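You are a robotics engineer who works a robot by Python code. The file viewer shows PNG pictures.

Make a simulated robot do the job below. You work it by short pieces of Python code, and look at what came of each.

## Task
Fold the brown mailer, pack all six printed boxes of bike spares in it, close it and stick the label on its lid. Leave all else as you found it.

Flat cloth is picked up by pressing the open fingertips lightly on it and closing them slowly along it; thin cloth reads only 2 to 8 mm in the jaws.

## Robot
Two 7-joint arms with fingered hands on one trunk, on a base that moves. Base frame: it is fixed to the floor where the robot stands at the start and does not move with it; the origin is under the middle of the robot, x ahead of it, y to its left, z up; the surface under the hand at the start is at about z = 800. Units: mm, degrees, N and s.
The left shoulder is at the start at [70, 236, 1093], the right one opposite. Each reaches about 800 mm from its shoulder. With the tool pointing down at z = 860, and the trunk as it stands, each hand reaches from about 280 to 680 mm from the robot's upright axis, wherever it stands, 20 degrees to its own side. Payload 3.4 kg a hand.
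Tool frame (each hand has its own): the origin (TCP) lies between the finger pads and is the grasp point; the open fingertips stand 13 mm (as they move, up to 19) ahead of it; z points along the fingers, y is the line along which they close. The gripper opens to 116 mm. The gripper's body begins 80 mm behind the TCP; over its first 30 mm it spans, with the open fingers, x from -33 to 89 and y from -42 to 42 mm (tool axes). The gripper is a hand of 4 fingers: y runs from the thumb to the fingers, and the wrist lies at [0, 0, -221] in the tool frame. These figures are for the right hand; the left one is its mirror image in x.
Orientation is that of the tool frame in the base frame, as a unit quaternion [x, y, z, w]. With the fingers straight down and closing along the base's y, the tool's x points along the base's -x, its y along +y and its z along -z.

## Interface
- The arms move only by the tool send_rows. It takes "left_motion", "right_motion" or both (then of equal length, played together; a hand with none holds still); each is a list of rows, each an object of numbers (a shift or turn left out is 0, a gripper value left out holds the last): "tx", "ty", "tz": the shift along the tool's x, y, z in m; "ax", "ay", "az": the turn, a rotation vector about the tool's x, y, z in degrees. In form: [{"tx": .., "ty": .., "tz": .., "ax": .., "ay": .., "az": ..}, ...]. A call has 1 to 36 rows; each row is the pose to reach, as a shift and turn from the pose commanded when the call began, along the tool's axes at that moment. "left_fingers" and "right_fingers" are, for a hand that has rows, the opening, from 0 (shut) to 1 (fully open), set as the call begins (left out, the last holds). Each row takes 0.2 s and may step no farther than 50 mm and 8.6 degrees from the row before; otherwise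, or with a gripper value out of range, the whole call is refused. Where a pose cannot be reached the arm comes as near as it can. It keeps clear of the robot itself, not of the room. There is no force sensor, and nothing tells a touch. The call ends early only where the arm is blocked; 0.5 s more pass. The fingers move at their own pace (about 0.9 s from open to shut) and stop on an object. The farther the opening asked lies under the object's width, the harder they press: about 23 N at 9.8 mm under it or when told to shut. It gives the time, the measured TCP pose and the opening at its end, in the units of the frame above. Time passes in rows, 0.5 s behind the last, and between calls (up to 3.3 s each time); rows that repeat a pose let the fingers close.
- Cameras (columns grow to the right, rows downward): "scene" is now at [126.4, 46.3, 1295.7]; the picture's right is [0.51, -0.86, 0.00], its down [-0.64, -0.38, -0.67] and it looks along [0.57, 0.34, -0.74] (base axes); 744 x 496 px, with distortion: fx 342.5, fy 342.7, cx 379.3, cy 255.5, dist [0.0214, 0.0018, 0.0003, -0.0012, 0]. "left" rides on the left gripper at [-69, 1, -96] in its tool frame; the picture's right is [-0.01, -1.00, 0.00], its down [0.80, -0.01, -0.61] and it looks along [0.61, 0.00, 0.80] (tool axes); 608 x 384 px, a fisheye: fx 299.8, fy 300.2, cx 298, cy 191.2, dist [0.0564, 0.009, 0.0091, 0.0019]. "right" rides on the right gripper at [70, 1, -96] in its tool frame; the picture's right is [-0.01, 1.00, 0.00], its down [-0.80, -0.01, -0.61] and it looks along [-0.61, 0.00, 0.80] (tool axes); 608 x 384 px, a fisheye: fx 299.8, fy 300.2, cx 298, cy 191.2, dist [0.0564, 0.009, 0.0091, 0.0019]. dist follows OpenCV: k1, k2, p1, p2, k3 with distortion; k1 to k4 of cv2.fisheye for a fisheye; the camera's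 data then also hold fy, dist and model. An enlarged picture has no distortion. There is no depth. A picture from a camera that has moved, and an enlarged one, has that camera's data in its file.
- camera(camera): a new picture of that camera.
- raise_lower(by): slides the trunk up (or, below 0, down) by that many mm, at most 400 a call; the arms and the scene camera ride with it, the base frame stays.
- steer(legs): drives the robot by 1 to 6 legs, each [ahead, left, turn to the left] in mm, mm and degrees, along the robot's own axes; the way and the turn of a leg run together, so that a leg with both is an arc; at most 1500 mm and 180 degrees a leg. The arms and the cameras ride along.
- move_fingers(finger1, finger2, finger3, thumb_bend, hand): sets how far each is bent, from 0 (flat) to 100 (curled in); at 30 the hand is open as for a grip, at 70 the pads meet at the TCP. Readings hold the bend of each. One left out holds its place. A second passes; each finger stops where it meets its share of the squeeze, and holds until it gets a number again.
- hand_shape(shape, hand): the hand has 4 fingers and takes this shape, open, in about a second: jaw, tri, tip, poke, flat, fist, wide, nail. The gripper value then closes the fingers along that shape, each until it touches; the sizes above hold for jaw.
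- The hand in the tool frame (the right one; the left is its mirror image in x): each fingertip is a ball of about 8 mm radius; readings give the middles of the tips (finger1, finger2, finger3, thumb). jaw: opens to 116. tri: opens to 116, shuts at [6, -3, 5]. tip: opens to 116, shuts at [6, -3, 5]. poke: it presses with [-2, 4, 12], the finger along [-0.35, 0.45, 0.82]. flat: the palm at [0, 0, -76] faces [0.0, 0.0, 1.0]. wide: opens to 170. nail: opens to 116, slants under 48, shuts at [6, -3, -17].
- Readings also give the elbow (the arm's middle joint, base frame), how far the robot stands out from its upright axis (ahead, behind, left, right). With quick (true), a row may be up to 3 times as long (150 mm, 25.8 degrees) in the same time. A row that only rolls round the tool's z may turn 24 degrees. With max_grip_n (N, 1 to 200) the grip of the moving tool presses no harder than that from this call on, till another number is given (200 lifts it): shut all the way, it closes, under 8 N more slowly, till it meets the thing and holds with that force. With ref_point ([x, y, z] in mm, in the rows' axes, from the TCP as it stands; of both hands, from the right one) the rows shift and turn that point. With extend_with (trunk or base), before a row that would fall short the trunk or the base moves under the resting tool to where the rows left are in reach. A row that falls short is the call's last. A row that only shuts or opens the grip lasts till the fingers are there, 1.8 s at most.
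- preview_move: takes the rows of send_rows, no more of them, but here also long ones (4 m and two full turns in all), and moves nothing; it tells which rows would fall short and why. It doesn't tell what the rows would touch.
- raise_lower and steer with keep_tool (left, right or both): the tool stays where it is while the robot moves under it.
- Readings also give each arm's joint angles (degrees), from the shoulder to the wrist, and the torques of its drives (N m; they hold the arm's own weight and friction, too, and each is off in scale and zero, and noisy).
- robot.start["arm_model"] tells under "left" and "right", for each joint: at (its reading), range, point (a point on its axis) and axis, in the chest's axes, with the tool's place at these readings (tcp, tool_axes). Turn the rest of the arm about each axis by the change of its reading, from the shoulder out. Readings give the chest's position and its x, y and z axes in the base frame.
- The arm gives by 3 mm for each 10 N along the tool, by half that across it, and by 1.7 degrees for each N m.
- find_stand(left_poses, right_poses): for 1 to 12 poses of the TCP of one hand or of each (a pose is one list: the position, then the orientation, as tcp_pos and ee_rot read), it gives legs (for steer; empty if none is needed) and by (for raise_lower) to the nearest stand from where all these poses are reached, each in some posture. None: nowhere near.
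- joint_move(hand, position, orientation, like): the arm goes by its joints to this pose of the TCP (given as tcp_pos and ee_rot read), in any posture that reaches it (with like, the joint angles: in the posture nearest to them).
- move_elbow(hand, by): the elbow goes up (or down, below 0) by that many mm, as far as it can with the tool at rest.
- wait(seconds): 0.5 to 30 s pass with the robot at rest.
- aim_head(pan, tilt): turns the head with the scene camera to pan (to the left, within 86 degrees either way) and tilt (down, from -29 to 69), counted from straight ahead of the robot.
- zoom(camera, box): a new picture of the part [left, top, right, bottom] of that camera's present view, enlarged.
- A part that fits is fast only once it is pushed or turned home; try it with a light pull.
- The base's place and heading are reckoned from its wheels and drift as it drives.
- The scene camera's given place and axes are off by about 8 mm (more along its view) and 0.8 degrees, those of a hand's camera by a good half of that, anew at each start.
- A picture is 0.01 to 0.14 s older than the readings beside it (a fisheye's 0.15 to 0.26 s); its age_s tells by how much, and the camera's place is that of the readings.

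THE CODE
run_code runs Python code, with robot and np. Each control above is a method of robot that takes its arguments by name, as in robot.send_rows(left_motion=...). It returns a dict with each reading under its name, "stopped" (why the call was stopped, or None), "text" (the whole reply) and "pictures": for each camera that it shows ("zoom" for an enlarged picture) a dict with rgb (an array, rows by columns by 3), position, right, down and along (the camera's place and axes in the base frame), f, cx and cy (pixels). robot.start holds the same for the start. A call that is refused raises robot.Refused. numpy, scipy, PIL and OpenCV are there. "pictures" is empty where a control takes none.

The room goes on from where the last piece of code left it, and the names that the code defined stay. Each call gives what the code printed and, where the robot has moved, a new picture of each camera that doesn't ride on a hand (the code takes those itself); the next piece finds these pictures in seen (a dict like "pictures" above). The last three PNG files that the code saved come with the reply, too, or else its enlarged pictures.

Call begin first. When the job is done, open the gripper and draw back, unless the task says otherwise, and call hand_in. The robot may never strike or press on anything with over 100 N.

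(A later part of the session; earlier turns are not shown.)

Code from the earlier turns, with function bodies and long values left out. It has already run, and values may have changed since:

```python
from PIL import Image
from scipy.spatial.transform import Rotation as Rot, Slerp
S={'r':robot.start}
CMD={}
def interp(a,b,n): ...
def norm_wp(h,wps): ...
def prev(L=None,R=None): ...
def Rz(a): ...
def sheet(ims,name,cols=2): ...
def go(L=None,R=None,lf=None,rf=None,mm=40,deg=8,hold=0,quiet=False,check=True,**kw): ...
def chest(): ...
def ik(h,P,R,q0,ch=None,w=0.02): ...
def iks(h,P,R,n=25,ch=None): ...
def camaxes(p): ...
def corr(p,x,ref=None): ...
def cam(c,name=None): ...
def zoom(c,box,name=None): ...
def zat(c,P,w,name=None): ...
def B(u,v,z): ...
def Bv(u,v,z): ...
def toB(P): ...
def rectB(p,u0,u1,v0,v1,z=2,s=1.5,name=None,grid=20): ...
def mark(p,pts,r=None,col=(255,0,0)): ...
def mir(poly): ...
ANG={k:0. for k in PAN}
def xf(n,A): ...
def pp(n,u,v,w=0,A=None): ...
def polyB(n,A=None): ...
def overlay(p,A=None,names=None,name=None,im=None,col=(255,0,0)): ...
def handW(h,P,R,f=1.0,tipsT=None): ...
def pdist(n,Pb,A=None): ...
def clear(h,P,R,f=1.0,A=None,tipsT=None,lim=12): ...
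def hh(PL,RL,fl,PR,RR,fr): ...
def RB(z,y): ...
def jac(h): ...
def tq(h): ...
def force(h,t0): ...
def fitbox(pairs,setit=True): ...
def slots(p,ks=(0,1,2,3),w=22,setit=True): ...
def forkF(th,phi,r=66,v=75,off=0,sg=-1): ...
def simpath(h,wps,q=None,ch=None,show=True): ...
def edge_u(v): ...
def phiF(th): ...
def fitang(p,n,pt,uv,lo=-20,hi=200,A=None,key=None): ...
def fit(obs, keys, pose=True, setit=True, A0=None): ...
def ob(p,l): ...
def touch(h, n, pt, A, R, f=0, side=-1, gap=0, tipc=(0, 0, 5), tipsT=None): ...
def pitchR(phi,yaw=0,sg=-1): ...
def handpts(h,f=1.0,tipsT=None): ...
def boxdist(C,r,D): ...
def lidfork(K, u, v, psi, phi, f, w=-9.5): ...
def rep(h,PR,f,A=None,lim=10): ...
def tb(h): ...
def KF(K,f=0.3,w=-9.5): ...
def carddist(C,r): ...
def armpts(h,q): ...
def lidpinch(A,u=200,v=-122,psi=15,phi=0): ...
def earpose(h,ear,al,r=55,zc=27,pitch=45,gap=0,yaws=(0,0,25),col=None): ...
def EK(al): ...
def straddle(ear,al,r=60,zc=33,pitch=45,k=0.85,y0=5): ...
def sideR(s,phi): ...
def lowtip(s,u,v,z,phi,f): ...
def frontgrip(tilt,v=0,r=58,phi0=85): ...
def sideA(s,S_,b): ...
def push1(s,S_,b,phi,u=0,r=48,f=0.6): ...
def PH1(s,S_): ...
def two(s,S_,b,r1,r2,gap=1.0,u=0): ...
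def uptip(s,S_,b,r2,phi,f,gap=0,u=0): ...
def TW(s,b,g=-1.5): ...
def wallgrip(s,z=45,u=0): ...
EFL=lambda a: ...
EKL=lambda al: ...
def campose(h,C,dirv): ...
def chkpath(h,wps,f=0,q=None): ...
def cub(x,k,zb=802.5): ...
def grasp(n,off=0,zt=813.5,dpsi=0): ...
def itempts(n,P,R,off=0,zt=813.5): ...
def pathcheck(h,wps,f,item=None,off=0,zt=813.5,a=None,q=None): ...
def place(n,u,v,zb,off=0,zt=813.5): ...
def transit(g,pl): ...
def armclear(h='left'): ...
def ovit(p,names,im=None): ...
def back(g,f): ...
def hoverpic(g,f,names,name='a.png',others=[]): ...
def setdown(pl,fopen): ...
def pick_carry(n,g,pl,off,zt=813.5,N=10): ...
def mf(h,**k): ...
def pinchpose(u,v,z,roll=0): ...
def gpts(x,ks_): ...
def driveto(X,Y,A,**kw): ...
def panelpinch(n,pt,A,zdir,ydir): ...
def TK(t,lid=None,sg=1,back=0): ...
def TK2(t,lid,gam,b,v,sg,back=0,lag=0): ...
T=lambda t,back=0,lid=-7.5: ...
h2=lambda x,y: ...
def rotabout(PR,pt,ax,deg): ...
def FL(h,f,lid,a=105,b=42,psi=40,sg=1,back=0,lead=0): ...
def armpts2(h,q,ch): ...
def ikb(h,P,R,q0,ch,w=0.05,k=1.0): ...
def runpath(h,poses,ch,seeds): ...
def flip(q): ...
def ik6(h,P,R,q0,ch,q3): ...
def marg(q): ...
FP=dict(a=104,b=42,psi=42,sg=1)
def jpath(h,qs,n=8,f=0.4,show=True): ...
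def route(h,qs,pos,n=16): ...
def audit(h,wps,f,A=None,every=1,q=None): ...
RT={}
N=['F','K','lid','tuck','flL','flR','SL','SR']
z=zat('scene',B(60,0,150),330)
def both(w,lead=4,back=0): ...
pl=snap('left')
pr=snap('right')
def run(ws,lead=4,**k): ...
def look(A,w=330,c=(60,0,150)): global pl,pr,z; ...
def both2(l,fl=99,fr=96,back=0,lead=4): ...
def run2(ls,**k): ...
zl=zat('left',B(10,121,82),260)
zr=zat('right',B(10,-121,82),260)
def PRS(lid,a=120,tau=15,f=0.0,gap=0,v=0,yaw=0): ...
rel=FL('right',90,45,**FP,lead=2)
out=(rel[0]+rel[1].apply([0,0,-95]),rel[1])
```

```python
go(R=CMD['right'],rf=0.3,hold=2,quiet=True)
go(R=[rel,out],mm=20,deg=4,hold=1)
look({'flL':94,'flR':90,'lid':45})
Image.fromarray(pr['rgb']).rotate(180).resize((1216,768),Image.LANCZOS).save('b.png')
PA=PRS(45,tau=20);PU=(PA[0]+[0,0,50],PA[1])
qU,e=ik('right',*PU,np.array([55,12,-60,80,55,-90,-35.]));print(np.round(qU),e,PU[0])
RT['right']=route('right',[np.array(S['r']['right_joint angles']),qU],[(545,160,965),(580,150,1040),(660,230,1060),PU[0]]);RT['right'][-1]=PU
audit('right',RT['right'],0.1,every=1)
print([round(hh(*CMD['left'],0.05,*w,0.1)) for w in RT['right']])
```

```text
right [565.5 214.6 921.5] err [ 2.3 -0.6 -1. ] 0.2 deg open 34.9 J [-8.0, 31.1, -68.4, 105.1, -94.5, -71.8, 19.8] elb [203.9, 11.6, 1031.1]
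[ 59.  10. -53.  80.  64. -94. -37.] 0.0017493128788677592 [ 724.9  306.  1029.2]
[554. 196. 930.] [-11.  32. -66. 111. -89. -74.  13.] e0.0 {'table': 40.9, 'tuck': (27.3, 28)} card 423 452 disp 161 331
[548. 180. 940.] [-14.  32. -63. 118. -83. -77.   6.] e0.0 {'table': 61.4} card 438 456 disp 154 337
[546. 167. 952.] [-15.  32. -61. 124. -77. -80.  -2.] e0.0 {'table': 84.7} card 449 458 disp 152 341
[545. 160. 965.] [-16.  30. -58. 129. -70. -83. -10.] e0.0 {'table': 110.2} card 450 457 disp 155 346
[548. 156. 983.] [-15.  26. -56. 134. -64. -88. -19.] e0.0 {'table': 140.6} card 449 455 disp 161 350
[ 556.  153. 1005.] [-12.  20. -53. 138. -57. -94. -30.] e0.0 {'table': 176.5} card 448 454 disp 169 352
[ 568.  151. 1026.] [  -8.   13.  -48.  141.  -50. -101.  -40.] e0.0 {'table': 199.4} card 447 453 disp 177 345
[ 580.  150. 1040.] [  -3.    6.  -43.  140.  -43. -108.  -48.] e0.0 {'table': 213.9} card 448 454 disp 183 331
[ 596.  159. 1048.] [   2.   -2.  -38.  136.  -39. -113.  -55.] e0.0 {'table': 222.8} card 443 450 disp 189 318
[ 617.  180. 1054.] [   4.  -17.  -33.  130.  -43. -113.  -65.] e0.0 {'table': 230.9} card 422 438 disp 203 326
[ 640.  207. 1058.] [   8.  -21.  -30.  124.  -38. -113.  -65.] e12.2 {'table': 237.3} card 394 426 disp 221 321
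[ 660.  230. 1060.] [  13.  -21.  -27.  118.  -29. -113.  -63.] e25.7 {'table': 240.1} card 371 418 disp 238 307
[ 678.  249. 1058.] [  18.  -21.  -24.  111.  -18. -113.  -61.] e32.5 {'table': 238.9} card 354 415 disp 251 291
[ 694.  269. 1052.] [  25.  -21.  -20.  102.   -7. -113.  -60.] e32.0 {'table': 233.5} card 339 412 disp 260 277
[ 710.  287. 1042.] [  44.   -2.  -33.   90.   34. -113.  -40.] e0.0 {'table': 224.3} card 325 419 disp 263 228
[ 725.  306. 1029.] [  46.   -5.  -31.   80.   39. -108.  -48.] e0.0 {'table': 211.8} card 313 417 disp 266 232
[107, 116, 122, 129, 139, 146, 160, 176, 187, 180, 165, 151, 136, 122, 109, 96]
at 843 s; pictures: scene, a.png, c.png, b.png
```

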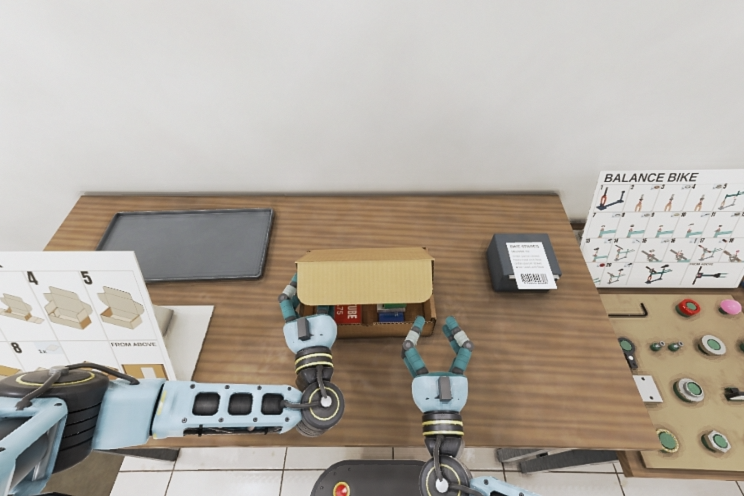

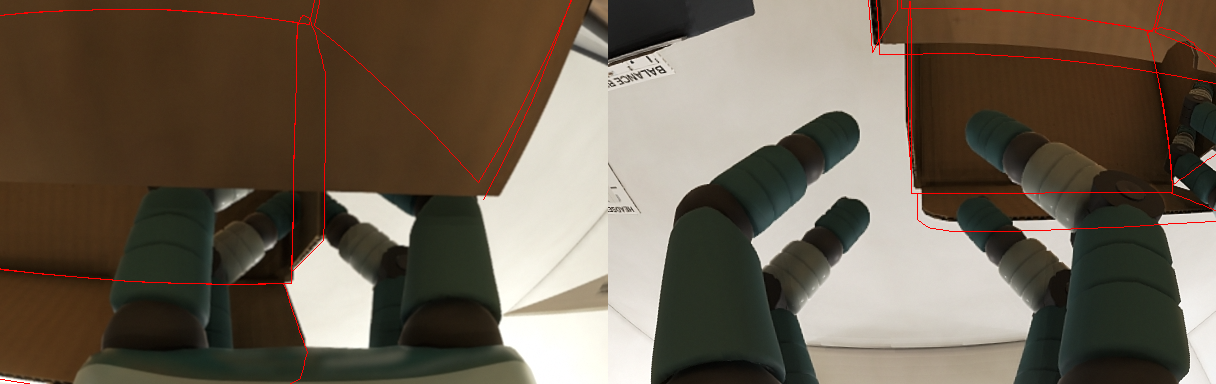

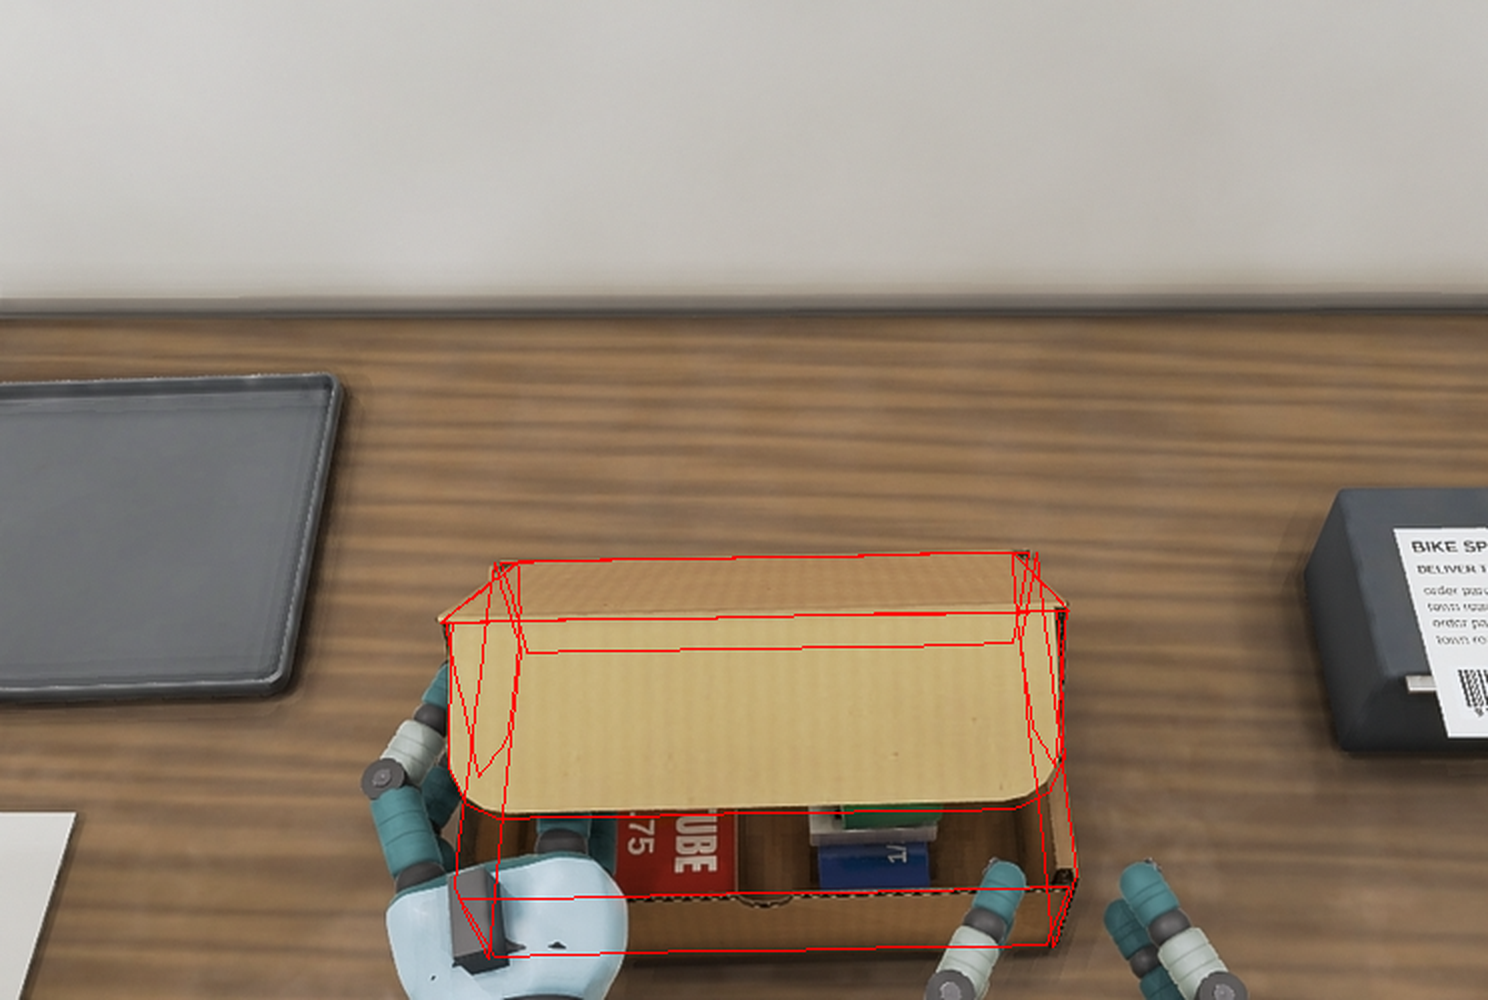

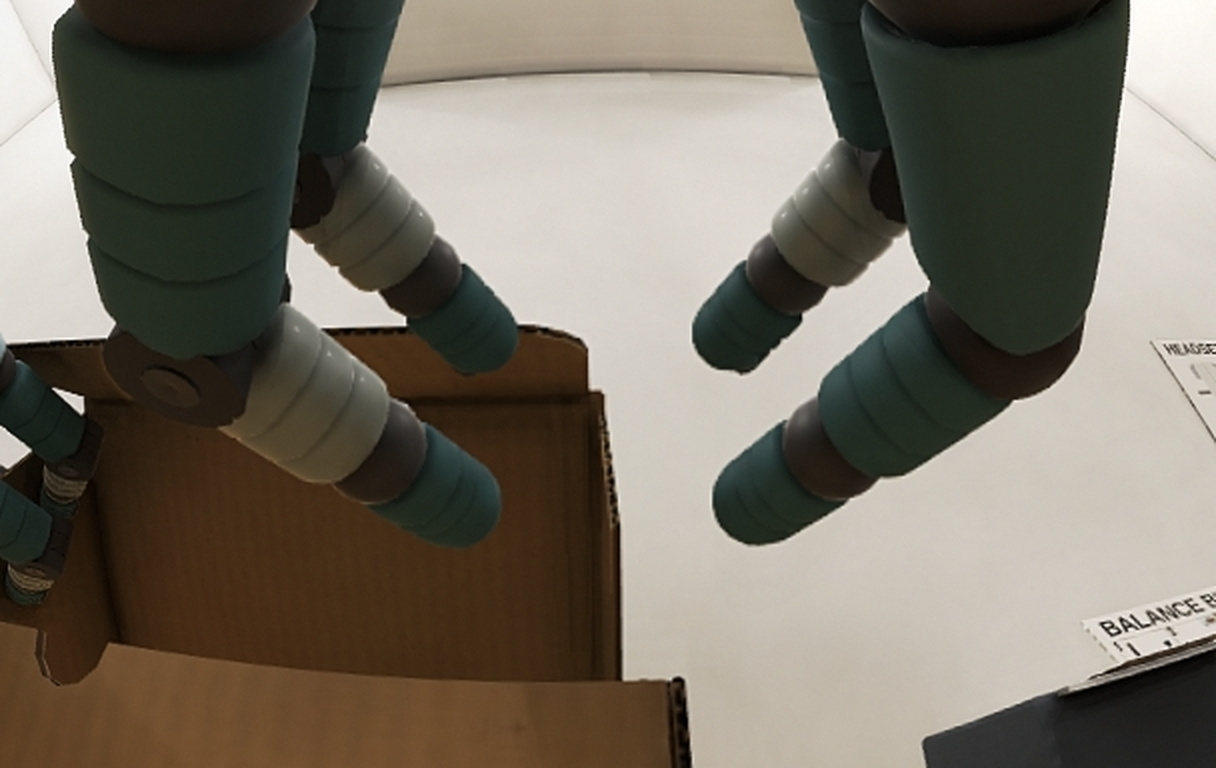

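```python
def Rpy(pitch,tau):
    # pitch 0 = ahead (camera down), 90 = down (camera toward robot); tau swings the tool to the left about its own x
    p=np.radians(pitch);R=RB([np.cos(p),0,-np.sin(p)],[0,1,0]);return R*Rot.from_euler('x',-tau,degrees=True)
print(Rpy(90,20).as_matrix(),PU[1].as_matrix())
WP=[((550,170,965),Rpy(10,15)),((590,170,1020),Rpy(30,40)),((660,220,1045),Rpy(60,45)),((710,280,1040),Rpy(82,32)),PU]
a=CMD['right'];seq=[]
for w in norm_wp('right',WP): seq+=interp(a,w,3);a=w
audit('right',seq,0.1)
print([round(hh(*CMD['left'],0.05,*w,0.1)) for w in seq])
t=prev(R=WP)
```

```text
[[-1.   0.1  0.1]
 [ 0.2  0.9  0.3]
 [-0.   0.3 -0.9]] [[-1.   0.1  0.1]
 [ 0.2  0.9  0.3]
 [ 0.   0.3 -0.9]]
[559. 200. 937.] [ -9.  41. -67. 116. -88. -66.  17.] e0.0 {'table': 46.7, 'tuck': (20.8, 28)} card 426 486 disp 161 316
[554. 185. 951.] [ -9.  51. -66. 125. -82. -60.  16.] e0.0 {'table': 69.3, 'tuck': (27.8, 28)} card 446 525 disp 155 310
[550. 170. 965.] [ -8.  61. -64. 132. -76. -55.  17.] e0.0 {'table': 92.0} card 467 562 disp 151 307
[563. 170. 983.] [ -3.  71. -61. 139. -62. -44.  19.] e0.0 {'table': 122.9} card 473 586 disp 150 293
[ 577.  170. 1002.] [  4.  79. -57. 141. -47. -30.  20.] e0.0 {'table': 151.8} card 478 606 disp 148 281
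[ 590.  170. 1020.] [ 15.  83. -57. 140. -25. -14.  13.] e0.0 {'table': 179.5} card 478 623 disp 150 271
[ 613.  187. 1028.] [ 43.  78. -75. 137.  30. -17. -26.] e0.1 {'table': 197.5, 'tuck': (28.2, 17)} card 458 603 disp 157 267
[ 637.  203. 1037.] [ 54.  71. -77. 131.  62. -26. -44.] e0.0 {'table': 206.4, 'lid': (18.5, 17), 'tuck': (16.8, 17), 'flR': (24.9, 17)} card 438 583 disp 169 267
[ 660.  220. 1045.] [ 59.  63. -74. 123.  81. -36. -51.] e0.0 {'table': 216.0, 'lid': (17.9, 17), 'tuck': (17.9, 17), 'flR': (25.4, 16)} card 419 566 disp 184 270
[ 677.  240. 1043.] [ 64.  53. -75. 117.  81. -46. -43.] e0.0 {'table': 216.2, 'lid': (18.4, 17), 'tuck': (18.4, 17), 'flR': (29.4, 14)} card 397 534 disp 201 284
[ 693.  260. 1042.] [ 69.  44. -77. 108.  83. -55. -38.] e0.0 {'table': 216.9, 'lid': (23.3, 17), 'tuck': (23.3, 17)} card 373 503 disp 220 291
[ 710.  280. 1040.] [ 73.  34. -78.  97.  87. -63. -35.] e0.0 {'table': 217.9} card 349 474 disp 240 293
[ 715.  289. 1036.] [ 75.  29. -79.  92.  87. -68. -33.] e0.0 {'table': 215.8} card 337 455 disp 248 296
[ 720.  297. 1033.] [ 77.  24. -80.  86.  88. -72. -32.] e0.0 {'table': 213.8} card 325 436 disp 257 298
[ 725.  306. 1029.] [ 79.  18. -81.  80.  89. -76. -32.] e0.0 {'table': 211.8} card 313 417 disp 266 301
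[122, 141, 160, 172, 189, 198, 186, 170, 158, 141, 126, 115, 108, 102, 96]
every row is in reach
right fingertips at the last pose, as now bent (base frame): [[711.0, 335.0, 1032.0], [749.0, 330.0, 1034.0], [742.0, 282.0, 1017.0], [705.0, 287.0, 1015.0]]
at 843 s; pictures: scene
```

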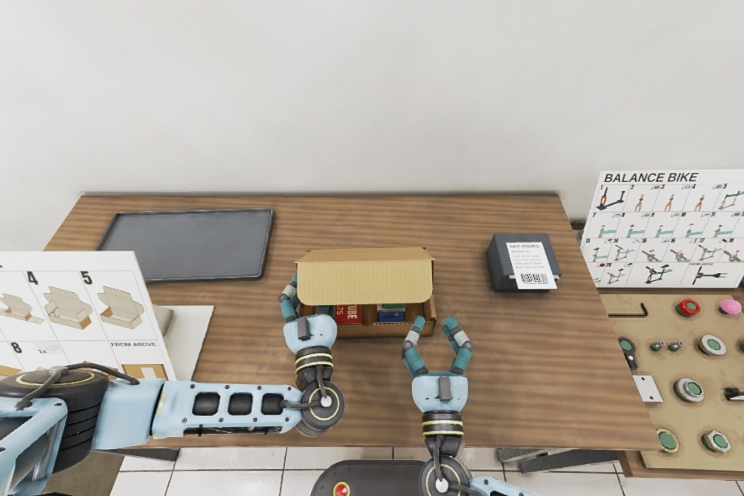

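```python
WP=[((545,165,955),Rpy(8,10)),((585,160,1025),Rpy(30,40)),((660,215,1062),Rpy(60,45)),((712,280,1052),Rpy(82,32)),PU]
go(R=WP,rf=0.0,quiet=True)
go(R=PRS(45,tau=20,gap=8),mm=20,hold=1)
look({'flL':94,'flR':90,'lid':45})
print(tb('right'))
```

```text
right [731.9 306.1 984.6] err [ 1.3  0.9 -0.2] 0.2 deg open 0.0 J [72.9, 16.7, -80.3, 76.7, 84.0, -74.1, -34.8] elb [495.1, 23.2, 1199.0]
[[ 16.    6.6 182.2]
 [ 53.3   5.  183.8]
 [ 53.9  -4.3 180.5]
 [ 16.9  -3.1 179.4]]
at 850 s; pictures: scene, a.png, c.png
```

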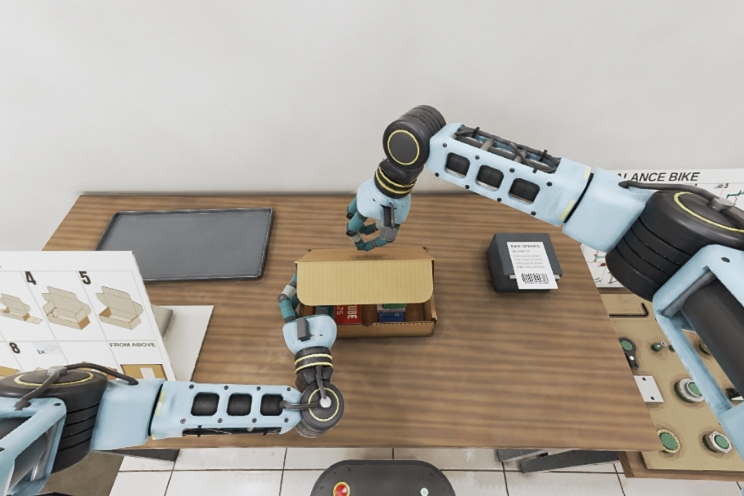

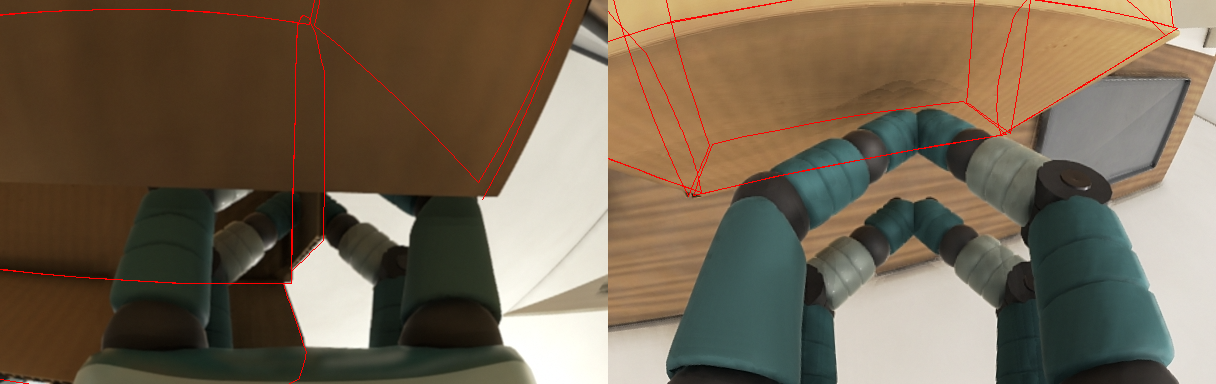

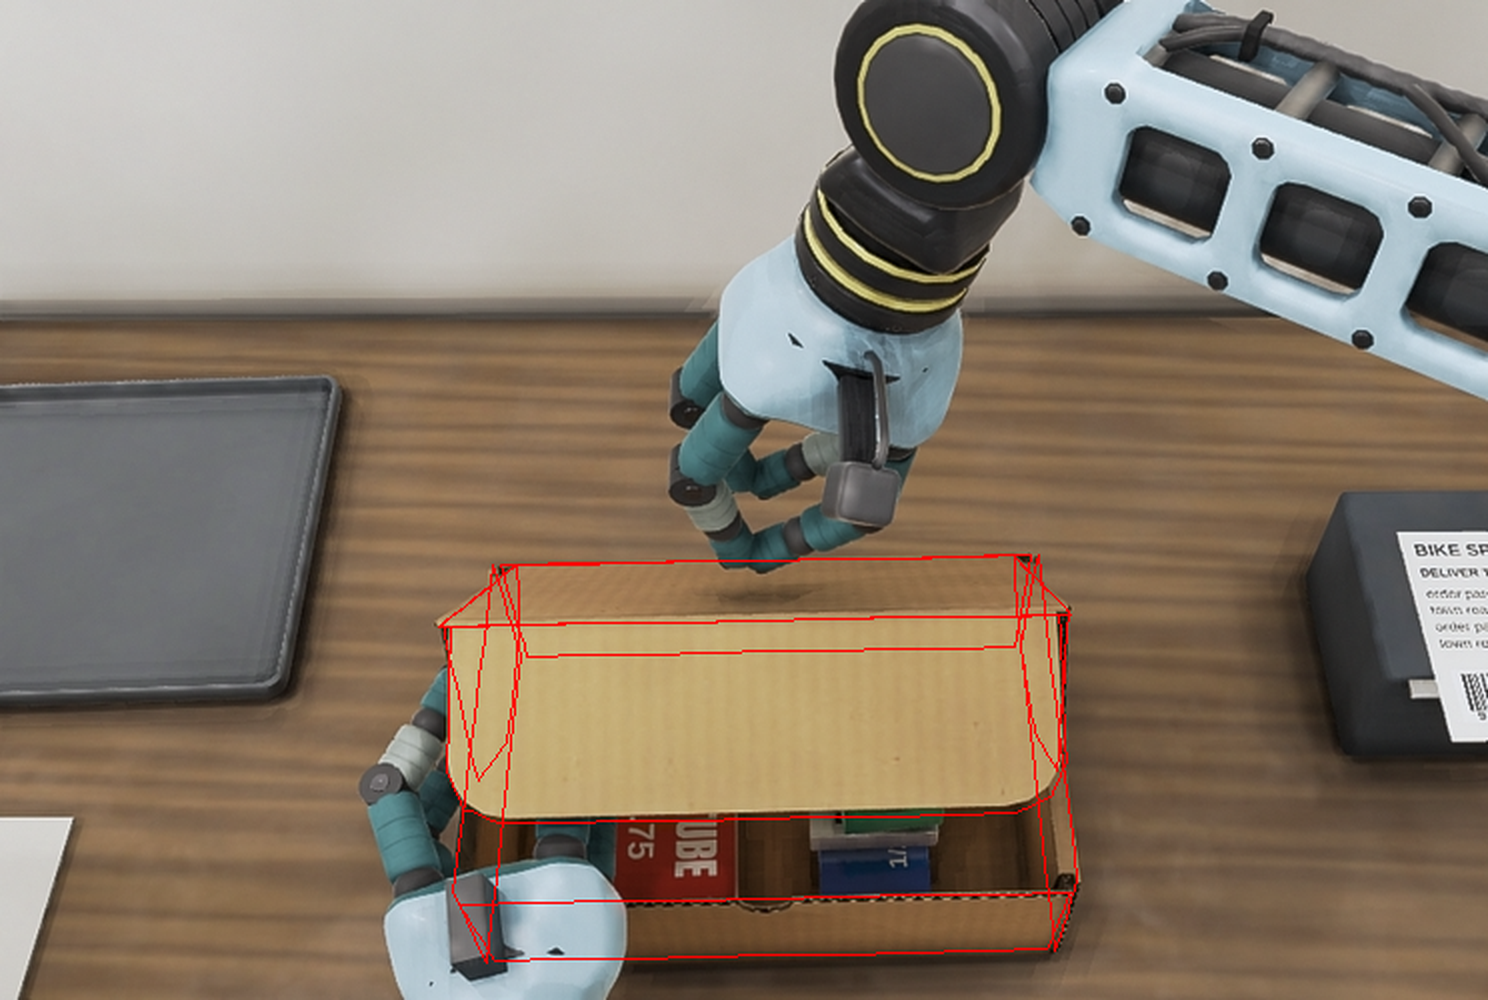

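```python
go(R=PRS(45,tau=20,gap=-1),mm=5,hold=1)
relL=FL('left',90,45,**FP,lead=2);outL=(relL[0]+relL[1].apply([0,0,-105]),relL[1])
go(L=CMD['left'],lf=0.35,hold=2,quiet=True)
go(L=[relL,outL],mm=20,deg=4,hold=1)
tr0=tq('right')
go(R=[PRS(l,tau=20) for l in (47,49,51,53,55,57)],hold=1);print(force('right',tr0))
look({'flL':90,'flR':90,'lid':57})
Image.fromarray(pl['rgb']).rotate(180).resize((1216,768),Image.LANCZOS).save('b.png')
```

```text
right [726.  306.4 978.3] err [ 1.8  0.2 -0.2] 0.3 deg open 0.0 J [72.1, 17.6, -80.7, 78.6, 83.1, -73.3, -33.7] elb [493.3, 20.4, 1197.3]
left [587.2 444.9 924.3] err [-1.  -0.7  2.1] 0.2 deg open 42.2 J [23.5, 41.0, -107.0, 110.4, -74.6, -100.7, 25.4] elb [444.8, 728.8, 1065.5]
right [708.6 308.3 961.7] err [ 1.2 -0.4 -0.2] 0.3 deg open 0.0 J [69.9, 19.3, -81.8, 82.7, 81.1, -71.7, -31.4] elb [483.5, 14.1, 1186.0]
[-2.5 -1.7 -1.5]
at 857 s; pictures: scene, a.png, c.png, b.png
```

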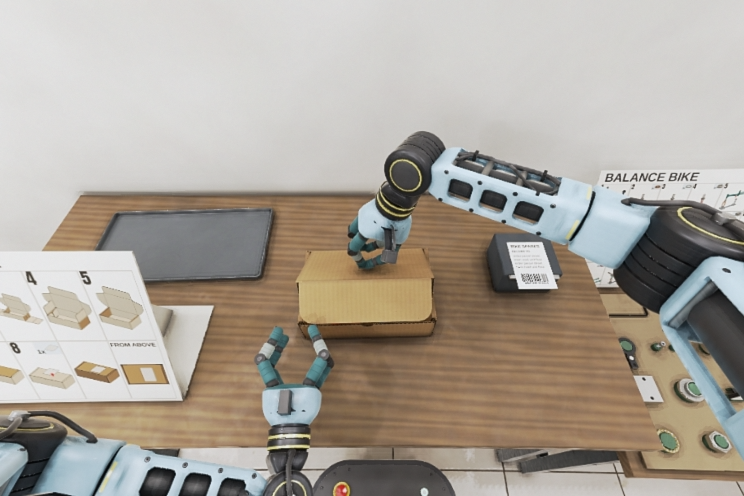

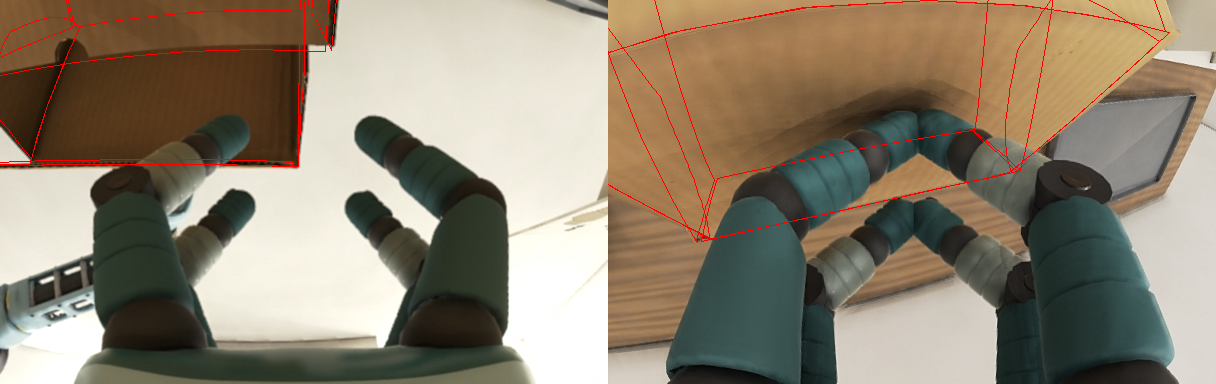

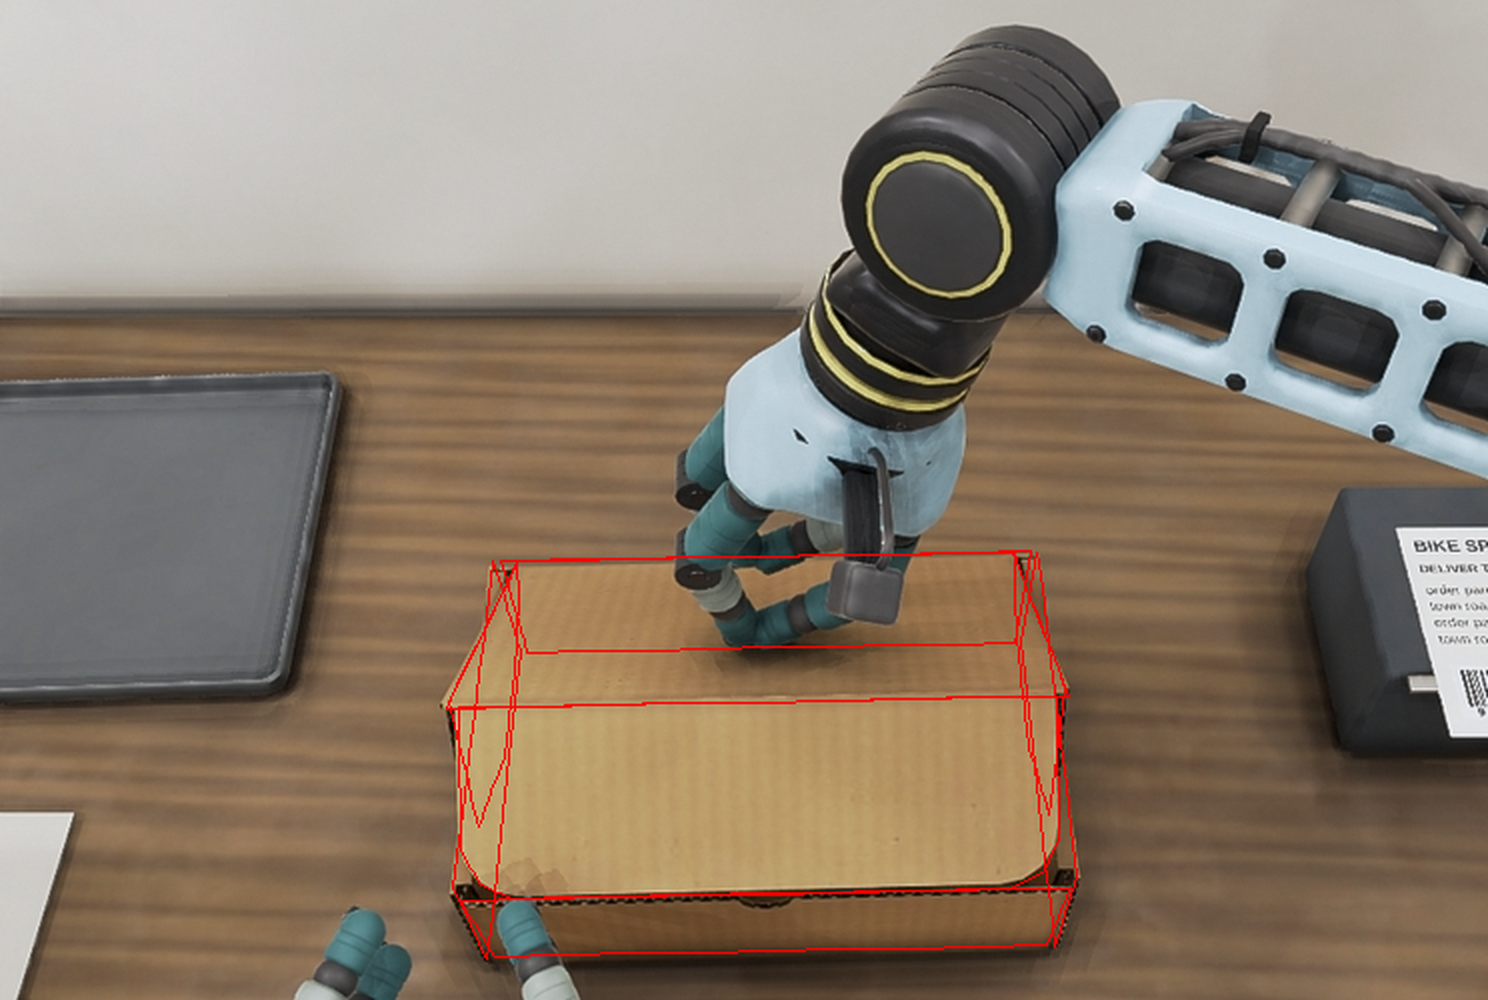

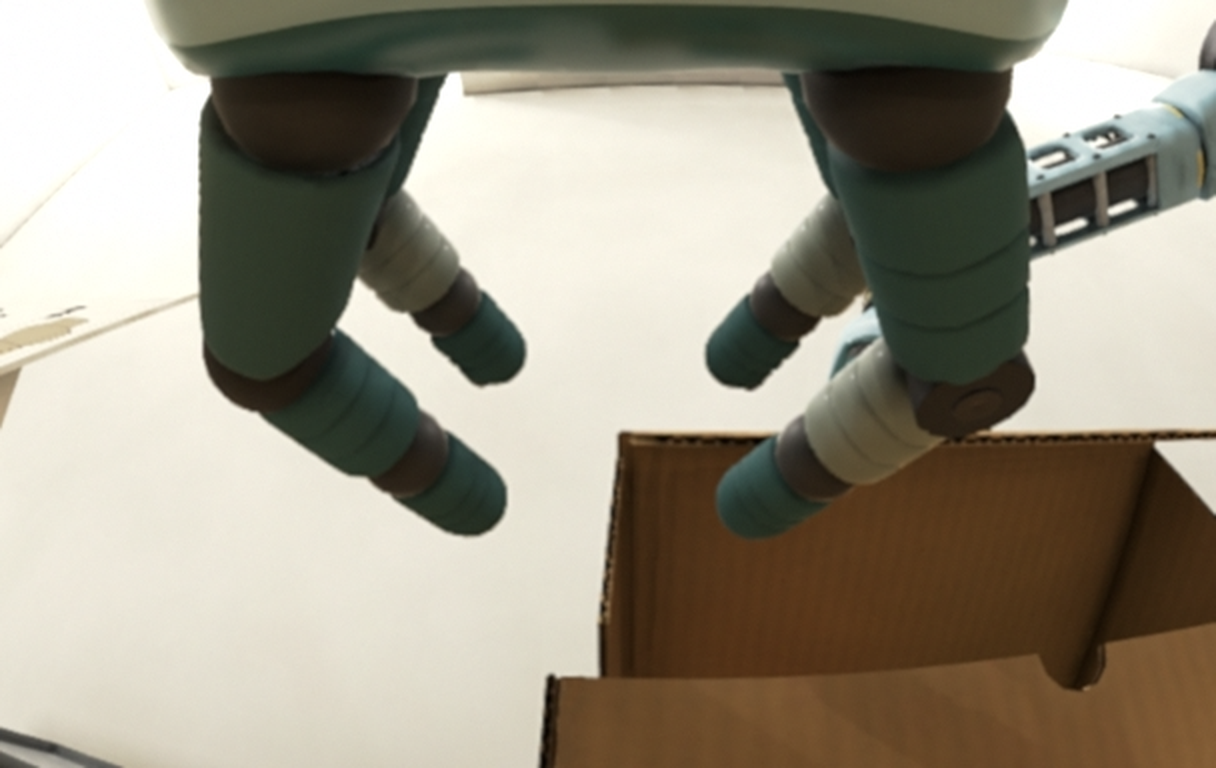

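```python
ANG['lid']=56.5
def PSH(t,lid,b=50,gap=0,yaw=-18,phi=2,v=0):
    p=np.radians(phi);R=Rz(yaw)*RB([np.cos(p),0,-np.sin(p)],[0,-1,0])
    return touch('left','tuck',(323.5+b,v),{'tuck':t,'lid':lid},R,0,-1,gap,tipc=(-19,0,5))
for t,l in ((70.6,56.5),(90,58),(106,60),(106,64),(106,68),(106,70)):
    PL=PSH(t,l);PR=PRS(l,tau=20);A={'tuck':t,'lid':l}
    print(t,l,np.round(toB(PL[0])),clear('left',*PL,0,A,lim=20),'hh %.0f'%hh(*PL,0,*PR,0),'tip',np.round(pp('tuck',397,0,-1.5,A),1),'wall',np.round(pp('F',-161.5,0,1.5),1))
P0,R0=PSH(70.6,56.5,gap=12)
WL=[(B(-155,105,130),None),(B(-150,40,175),R0),(P0,R0)]
a=CMD['left'];seq=[]
for w in norm_wp('left',WL): seq+=interp(a,w,3);a=w
audit('left',seq+[PSH(t,l) for t,l in ((70.6,56.5),(90,58),(106,60),(106,68))],0.0)
```

```text
70.6 56.5 [-101.    1.  171.] {'table': 80.9, 'tuck': (-0.0, 39)} hh 59 tip [-110.     0.   130.1] wall [-87.6   0.   80.3]
90 58 [-93.   1. 152.] {'table': 62.4, 'tuck': (-0.0, 39)} hh 59 tip [-93.4   0.  107.8] wall [-87.6   0.   80.3]
106 60 [-84.   1. 138.] {'table': 48.0, 'lid': (12.4, 17), 'tuck': (-0.0, 39)} hh 47 tip [-75.6   0.   93.2] wall [-87.6   0.   80.3]
106 64 [-86.   1. 126.] {'table': 36.5, 'F': (17.4, 37), 'lid': (10.1, 17), 'tuck': (0.0, 39)} hh 45 tip [-76.1   0.   82.1] wall [-87.6   0.   80.3]
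106 68 [-87.   1. 115.] {'table': 24.9, 'F': (5.8, 37), 'lid': (8.0, 17), 'tuck': (0.0, 39)} hh 42 tip [-75.9   0.   70.9] wall [-87.6   0.   80.3]
106 70 [-88.   1. 109.] {'table': 19.0, 'F': (0.1, 37), 'lid': (7.0, 17), 'tuck': (-0.0, 39)} hh 41 tip [-75.4   0.   65.4] wall [-87.6   0.   80.3]
[579. 443. 925.] [  23.   41. -107.  111.  -75. -102.   25.] e0.0 {'table': 26.8, 'tuck': (19.8, 6)} card 186 162 disp 372 474
[570. 441. 927.] [  22.   40. -108.  111.  -76. -103.   24.] e0.0 {'table': 29.4, 'tuck': (27.9, 28)} card 191 164 disp 372 477
[560. 439. 930.] [  21.   40. -108.  112.  -77. -104.   23.] e0.0 {'table': 32.0} card 197 166 disp 373 481
[559. 417. 945.] [  24.   42. -110.  117.  -77.  -98.   20.] e0.0 {'table': 49.6, 'tuck': (28.9, 39)} card 214 163 disp 361 484
[557. 396. 960.] [  27.   43. -112.  122.  -77.  -92.   17.] e0.0 {'table': 67.3, 'tuck': (28.6, 39)} card 232 160 disp 350 485
[556. 374. 975.] [  31.   45. -113.  126.  -75.  -86.   15.] e0.0 {'table': 85.2} card 251 157 disp 334 485
[567. 359. 977.] [  32.   43. -111.  125.  -72.  -85.   14.] e0.0 {'table': 87.0, 'tuck': (25.6, 39)} card 261 149 disp 318 467
[579. 344. 979.] [  33.   40. -109.  124.  -69.  -84.   13.] e0.0 {'table': 88.8, 'tuck': (18.8, 39)} card 270 140 disp 302 449
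[591. 329. 980.] [  34.   38. -107.  122.  -66.  -83.   12.] e0.0 {'table': 90.6, 'tuck': (12.0, 39)} card 279 132 disp 286 431
[598. 328. 971.] [  34.   37. -107.  119.  -66.  -82.   14.] e0.0 {'table': 80.9, 'tuck': (-0.0, 39)} card 276 130 disp 281 424
[606. 327. 952.] [  34.   36. -107.  115.  -67.  -81.   17.] e0.0 {'table': 62.4, 'lid': (26.1, 17), 'tuck': (-9.4, 36)} card 273 128 disp 274 416
[615. 326. 938.] [  34.   35. -107.  111.  -67.  -80.   20.] e0.0 {'table': 48.0, 'F': (28.9, 27), 'lid': (20.9, 17), 'tuck': (-6.8, 17)} card 266 126 disp 268 407
[611. 326. 915.] [  32.   33. -107.  106.  -68.  -80.   23.] e0.0 {'table': 24.9, 'F': (5.8, 37), 'tuck': (-9.3, 12)} card 263 126 disp 268 407
at 857 s; pictures: none, as the robot has not moved
```

```python
go(L=WL,lf=0.0,mm=30,hold=1)
tl0=tq('left')
sq=[(70.6,57),(78,57),(86,57.5),(94,58),(99,58.5),(103,59)]
go(L=[PSH(*s) for s in sq],R=[PRS(s[1],tau=20) for s in sq],mm=6,hold=1)
print(force('left',tl0))
look({'tuck':103,'lid':59},w=280,c=(-20,0,100))
overlay(pl,{'tuck':103,'lid':59},names=N).rotate(180).resize((1216,768),Image.LANCZOS).save('b.png')
```

```text
left [592.7 329.2 982.4] err [ 1.3 -0.3  2. ] 0.3 deg open 0.0 J [26.5, 39.2, -99.7, 122.0, -69.9, -78.2, 9.5] elb [456.7, 716.8, 1067.9]
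left [613.9 325.9 943.6] err [ 0.2 -0.2  1.6] 0.3 deg open 0.0 J [26.4, 36.4, -98.6, 111.8, -70.7, -75.0, 16.4] elb [461.4, 709.0, 1062.9]
right [706.1 308.9 958. ] err [ 1.3 -0.2 -0.6] 0.3 deg open 0.0 J [69.4, 19.5, -82.1, 83.1, 80.6, -71.2, -31.1] elb [486.0, 13.5, 1183.6]
[ 4.2 -3.2 -3. ]
at 863 s; pictures: scene, a.png, c.png, b.png
```

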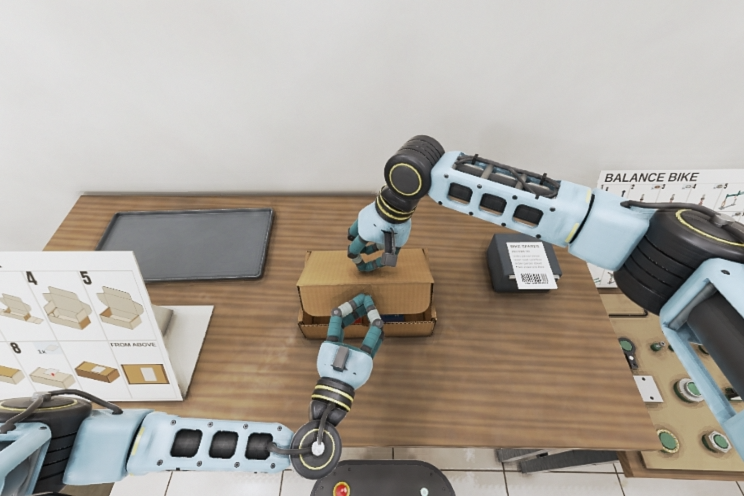

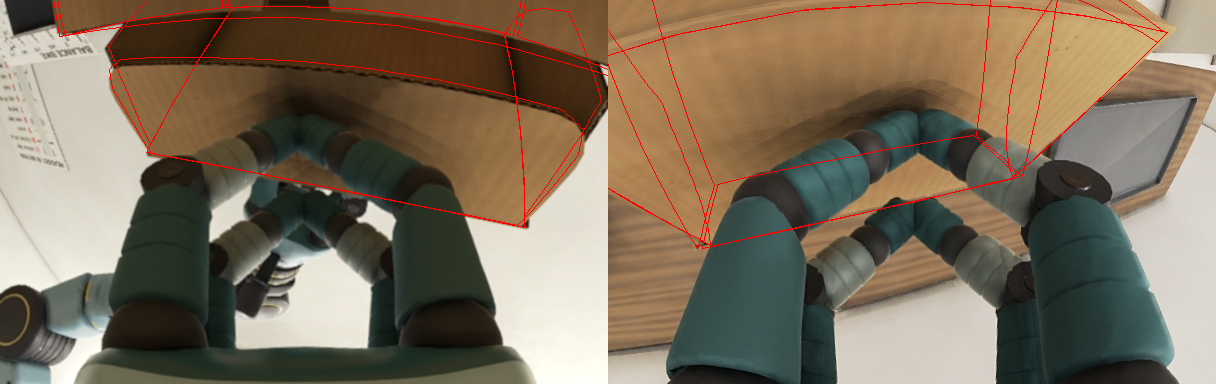

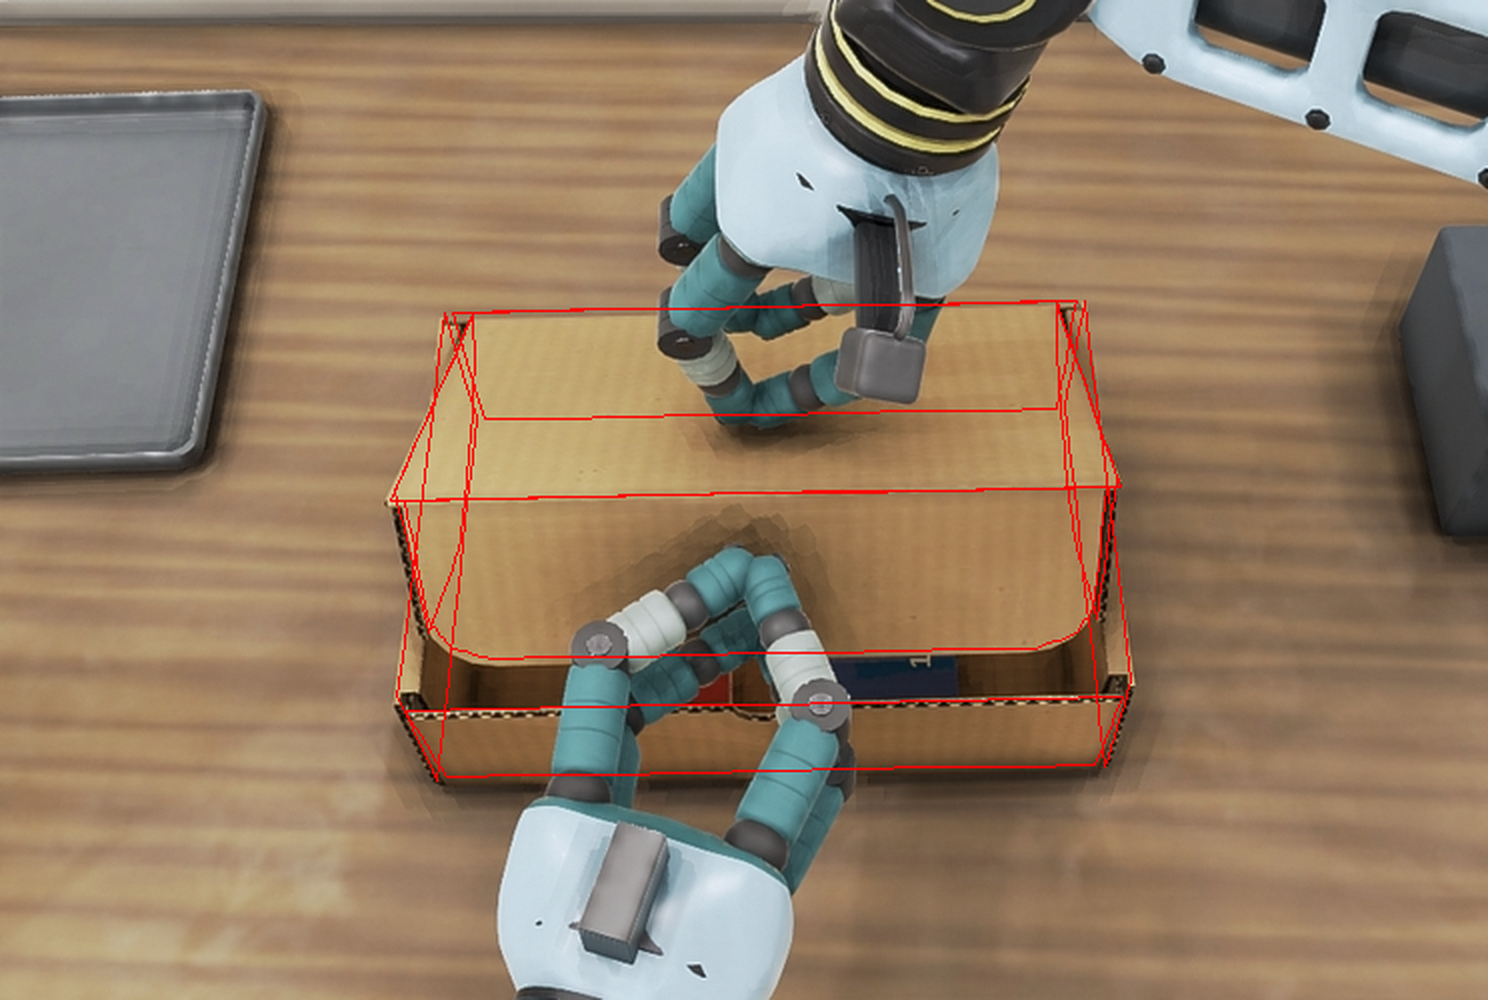

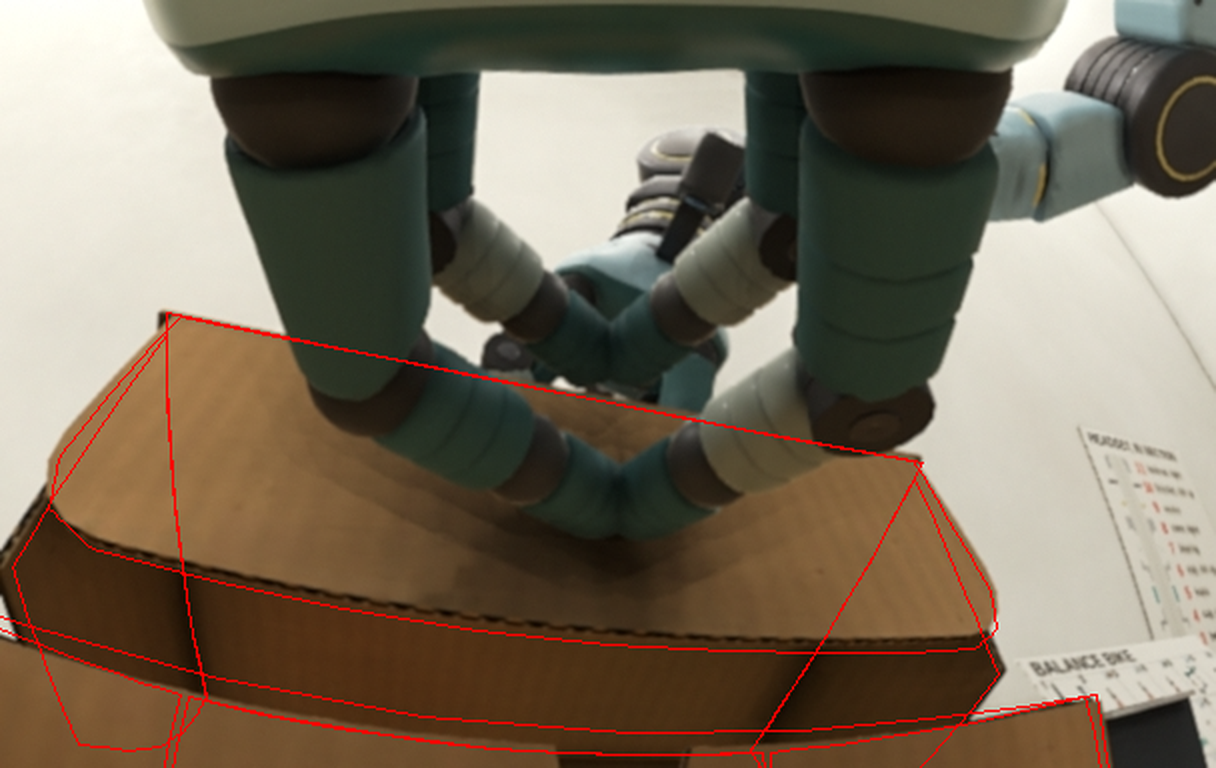

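```python
sq=[(106,59.5),(106,61),(106,62.5),(106,64),(106,65.5),(106,67),(106,68.5)]
tr0=tq('right')
go(L=[PSH(*s) for s in sq],R=[PRS(s[1],tau=20) for s in sq],mm=6,hold=1)
print(force('left',tl0),force('right',tr0))
A={'tuck':104,'lid':68}
look(A,w=280,c=(-20,0,100))
Image.fromarray(z['rgb']).resize((1488,1000),Image.LANCZOS).save('c.png')
Image.fromarray(pl['rgb']).rotate(180).resize((1216,768),Image.LANCZOS).save('b.png')
```

```text
left [610.2 325.4 914.6] err [-1.1 -1.   1.4] 0.3 deg open 0.0 J [24.8, 34.0, -99.2, 105.3, -73.2, -74.9, 20.7] elb [451.7, 695.6, 1051.2]
right [696.9 310.5 940.9] err [ 2.7 -0.2 -1.1] 0.3 deg open 0.0 J [67.6, 20.2, -83.1, 84.7, 78.8, -69.6, -30.0] elb [481.0, 10.8, 1176.0]
[ 4.3 -2.5 -2.8] [-2.6 -0.4 -1.3]
at 866 s; pictures: scene, a.png, c.png, b.png
```

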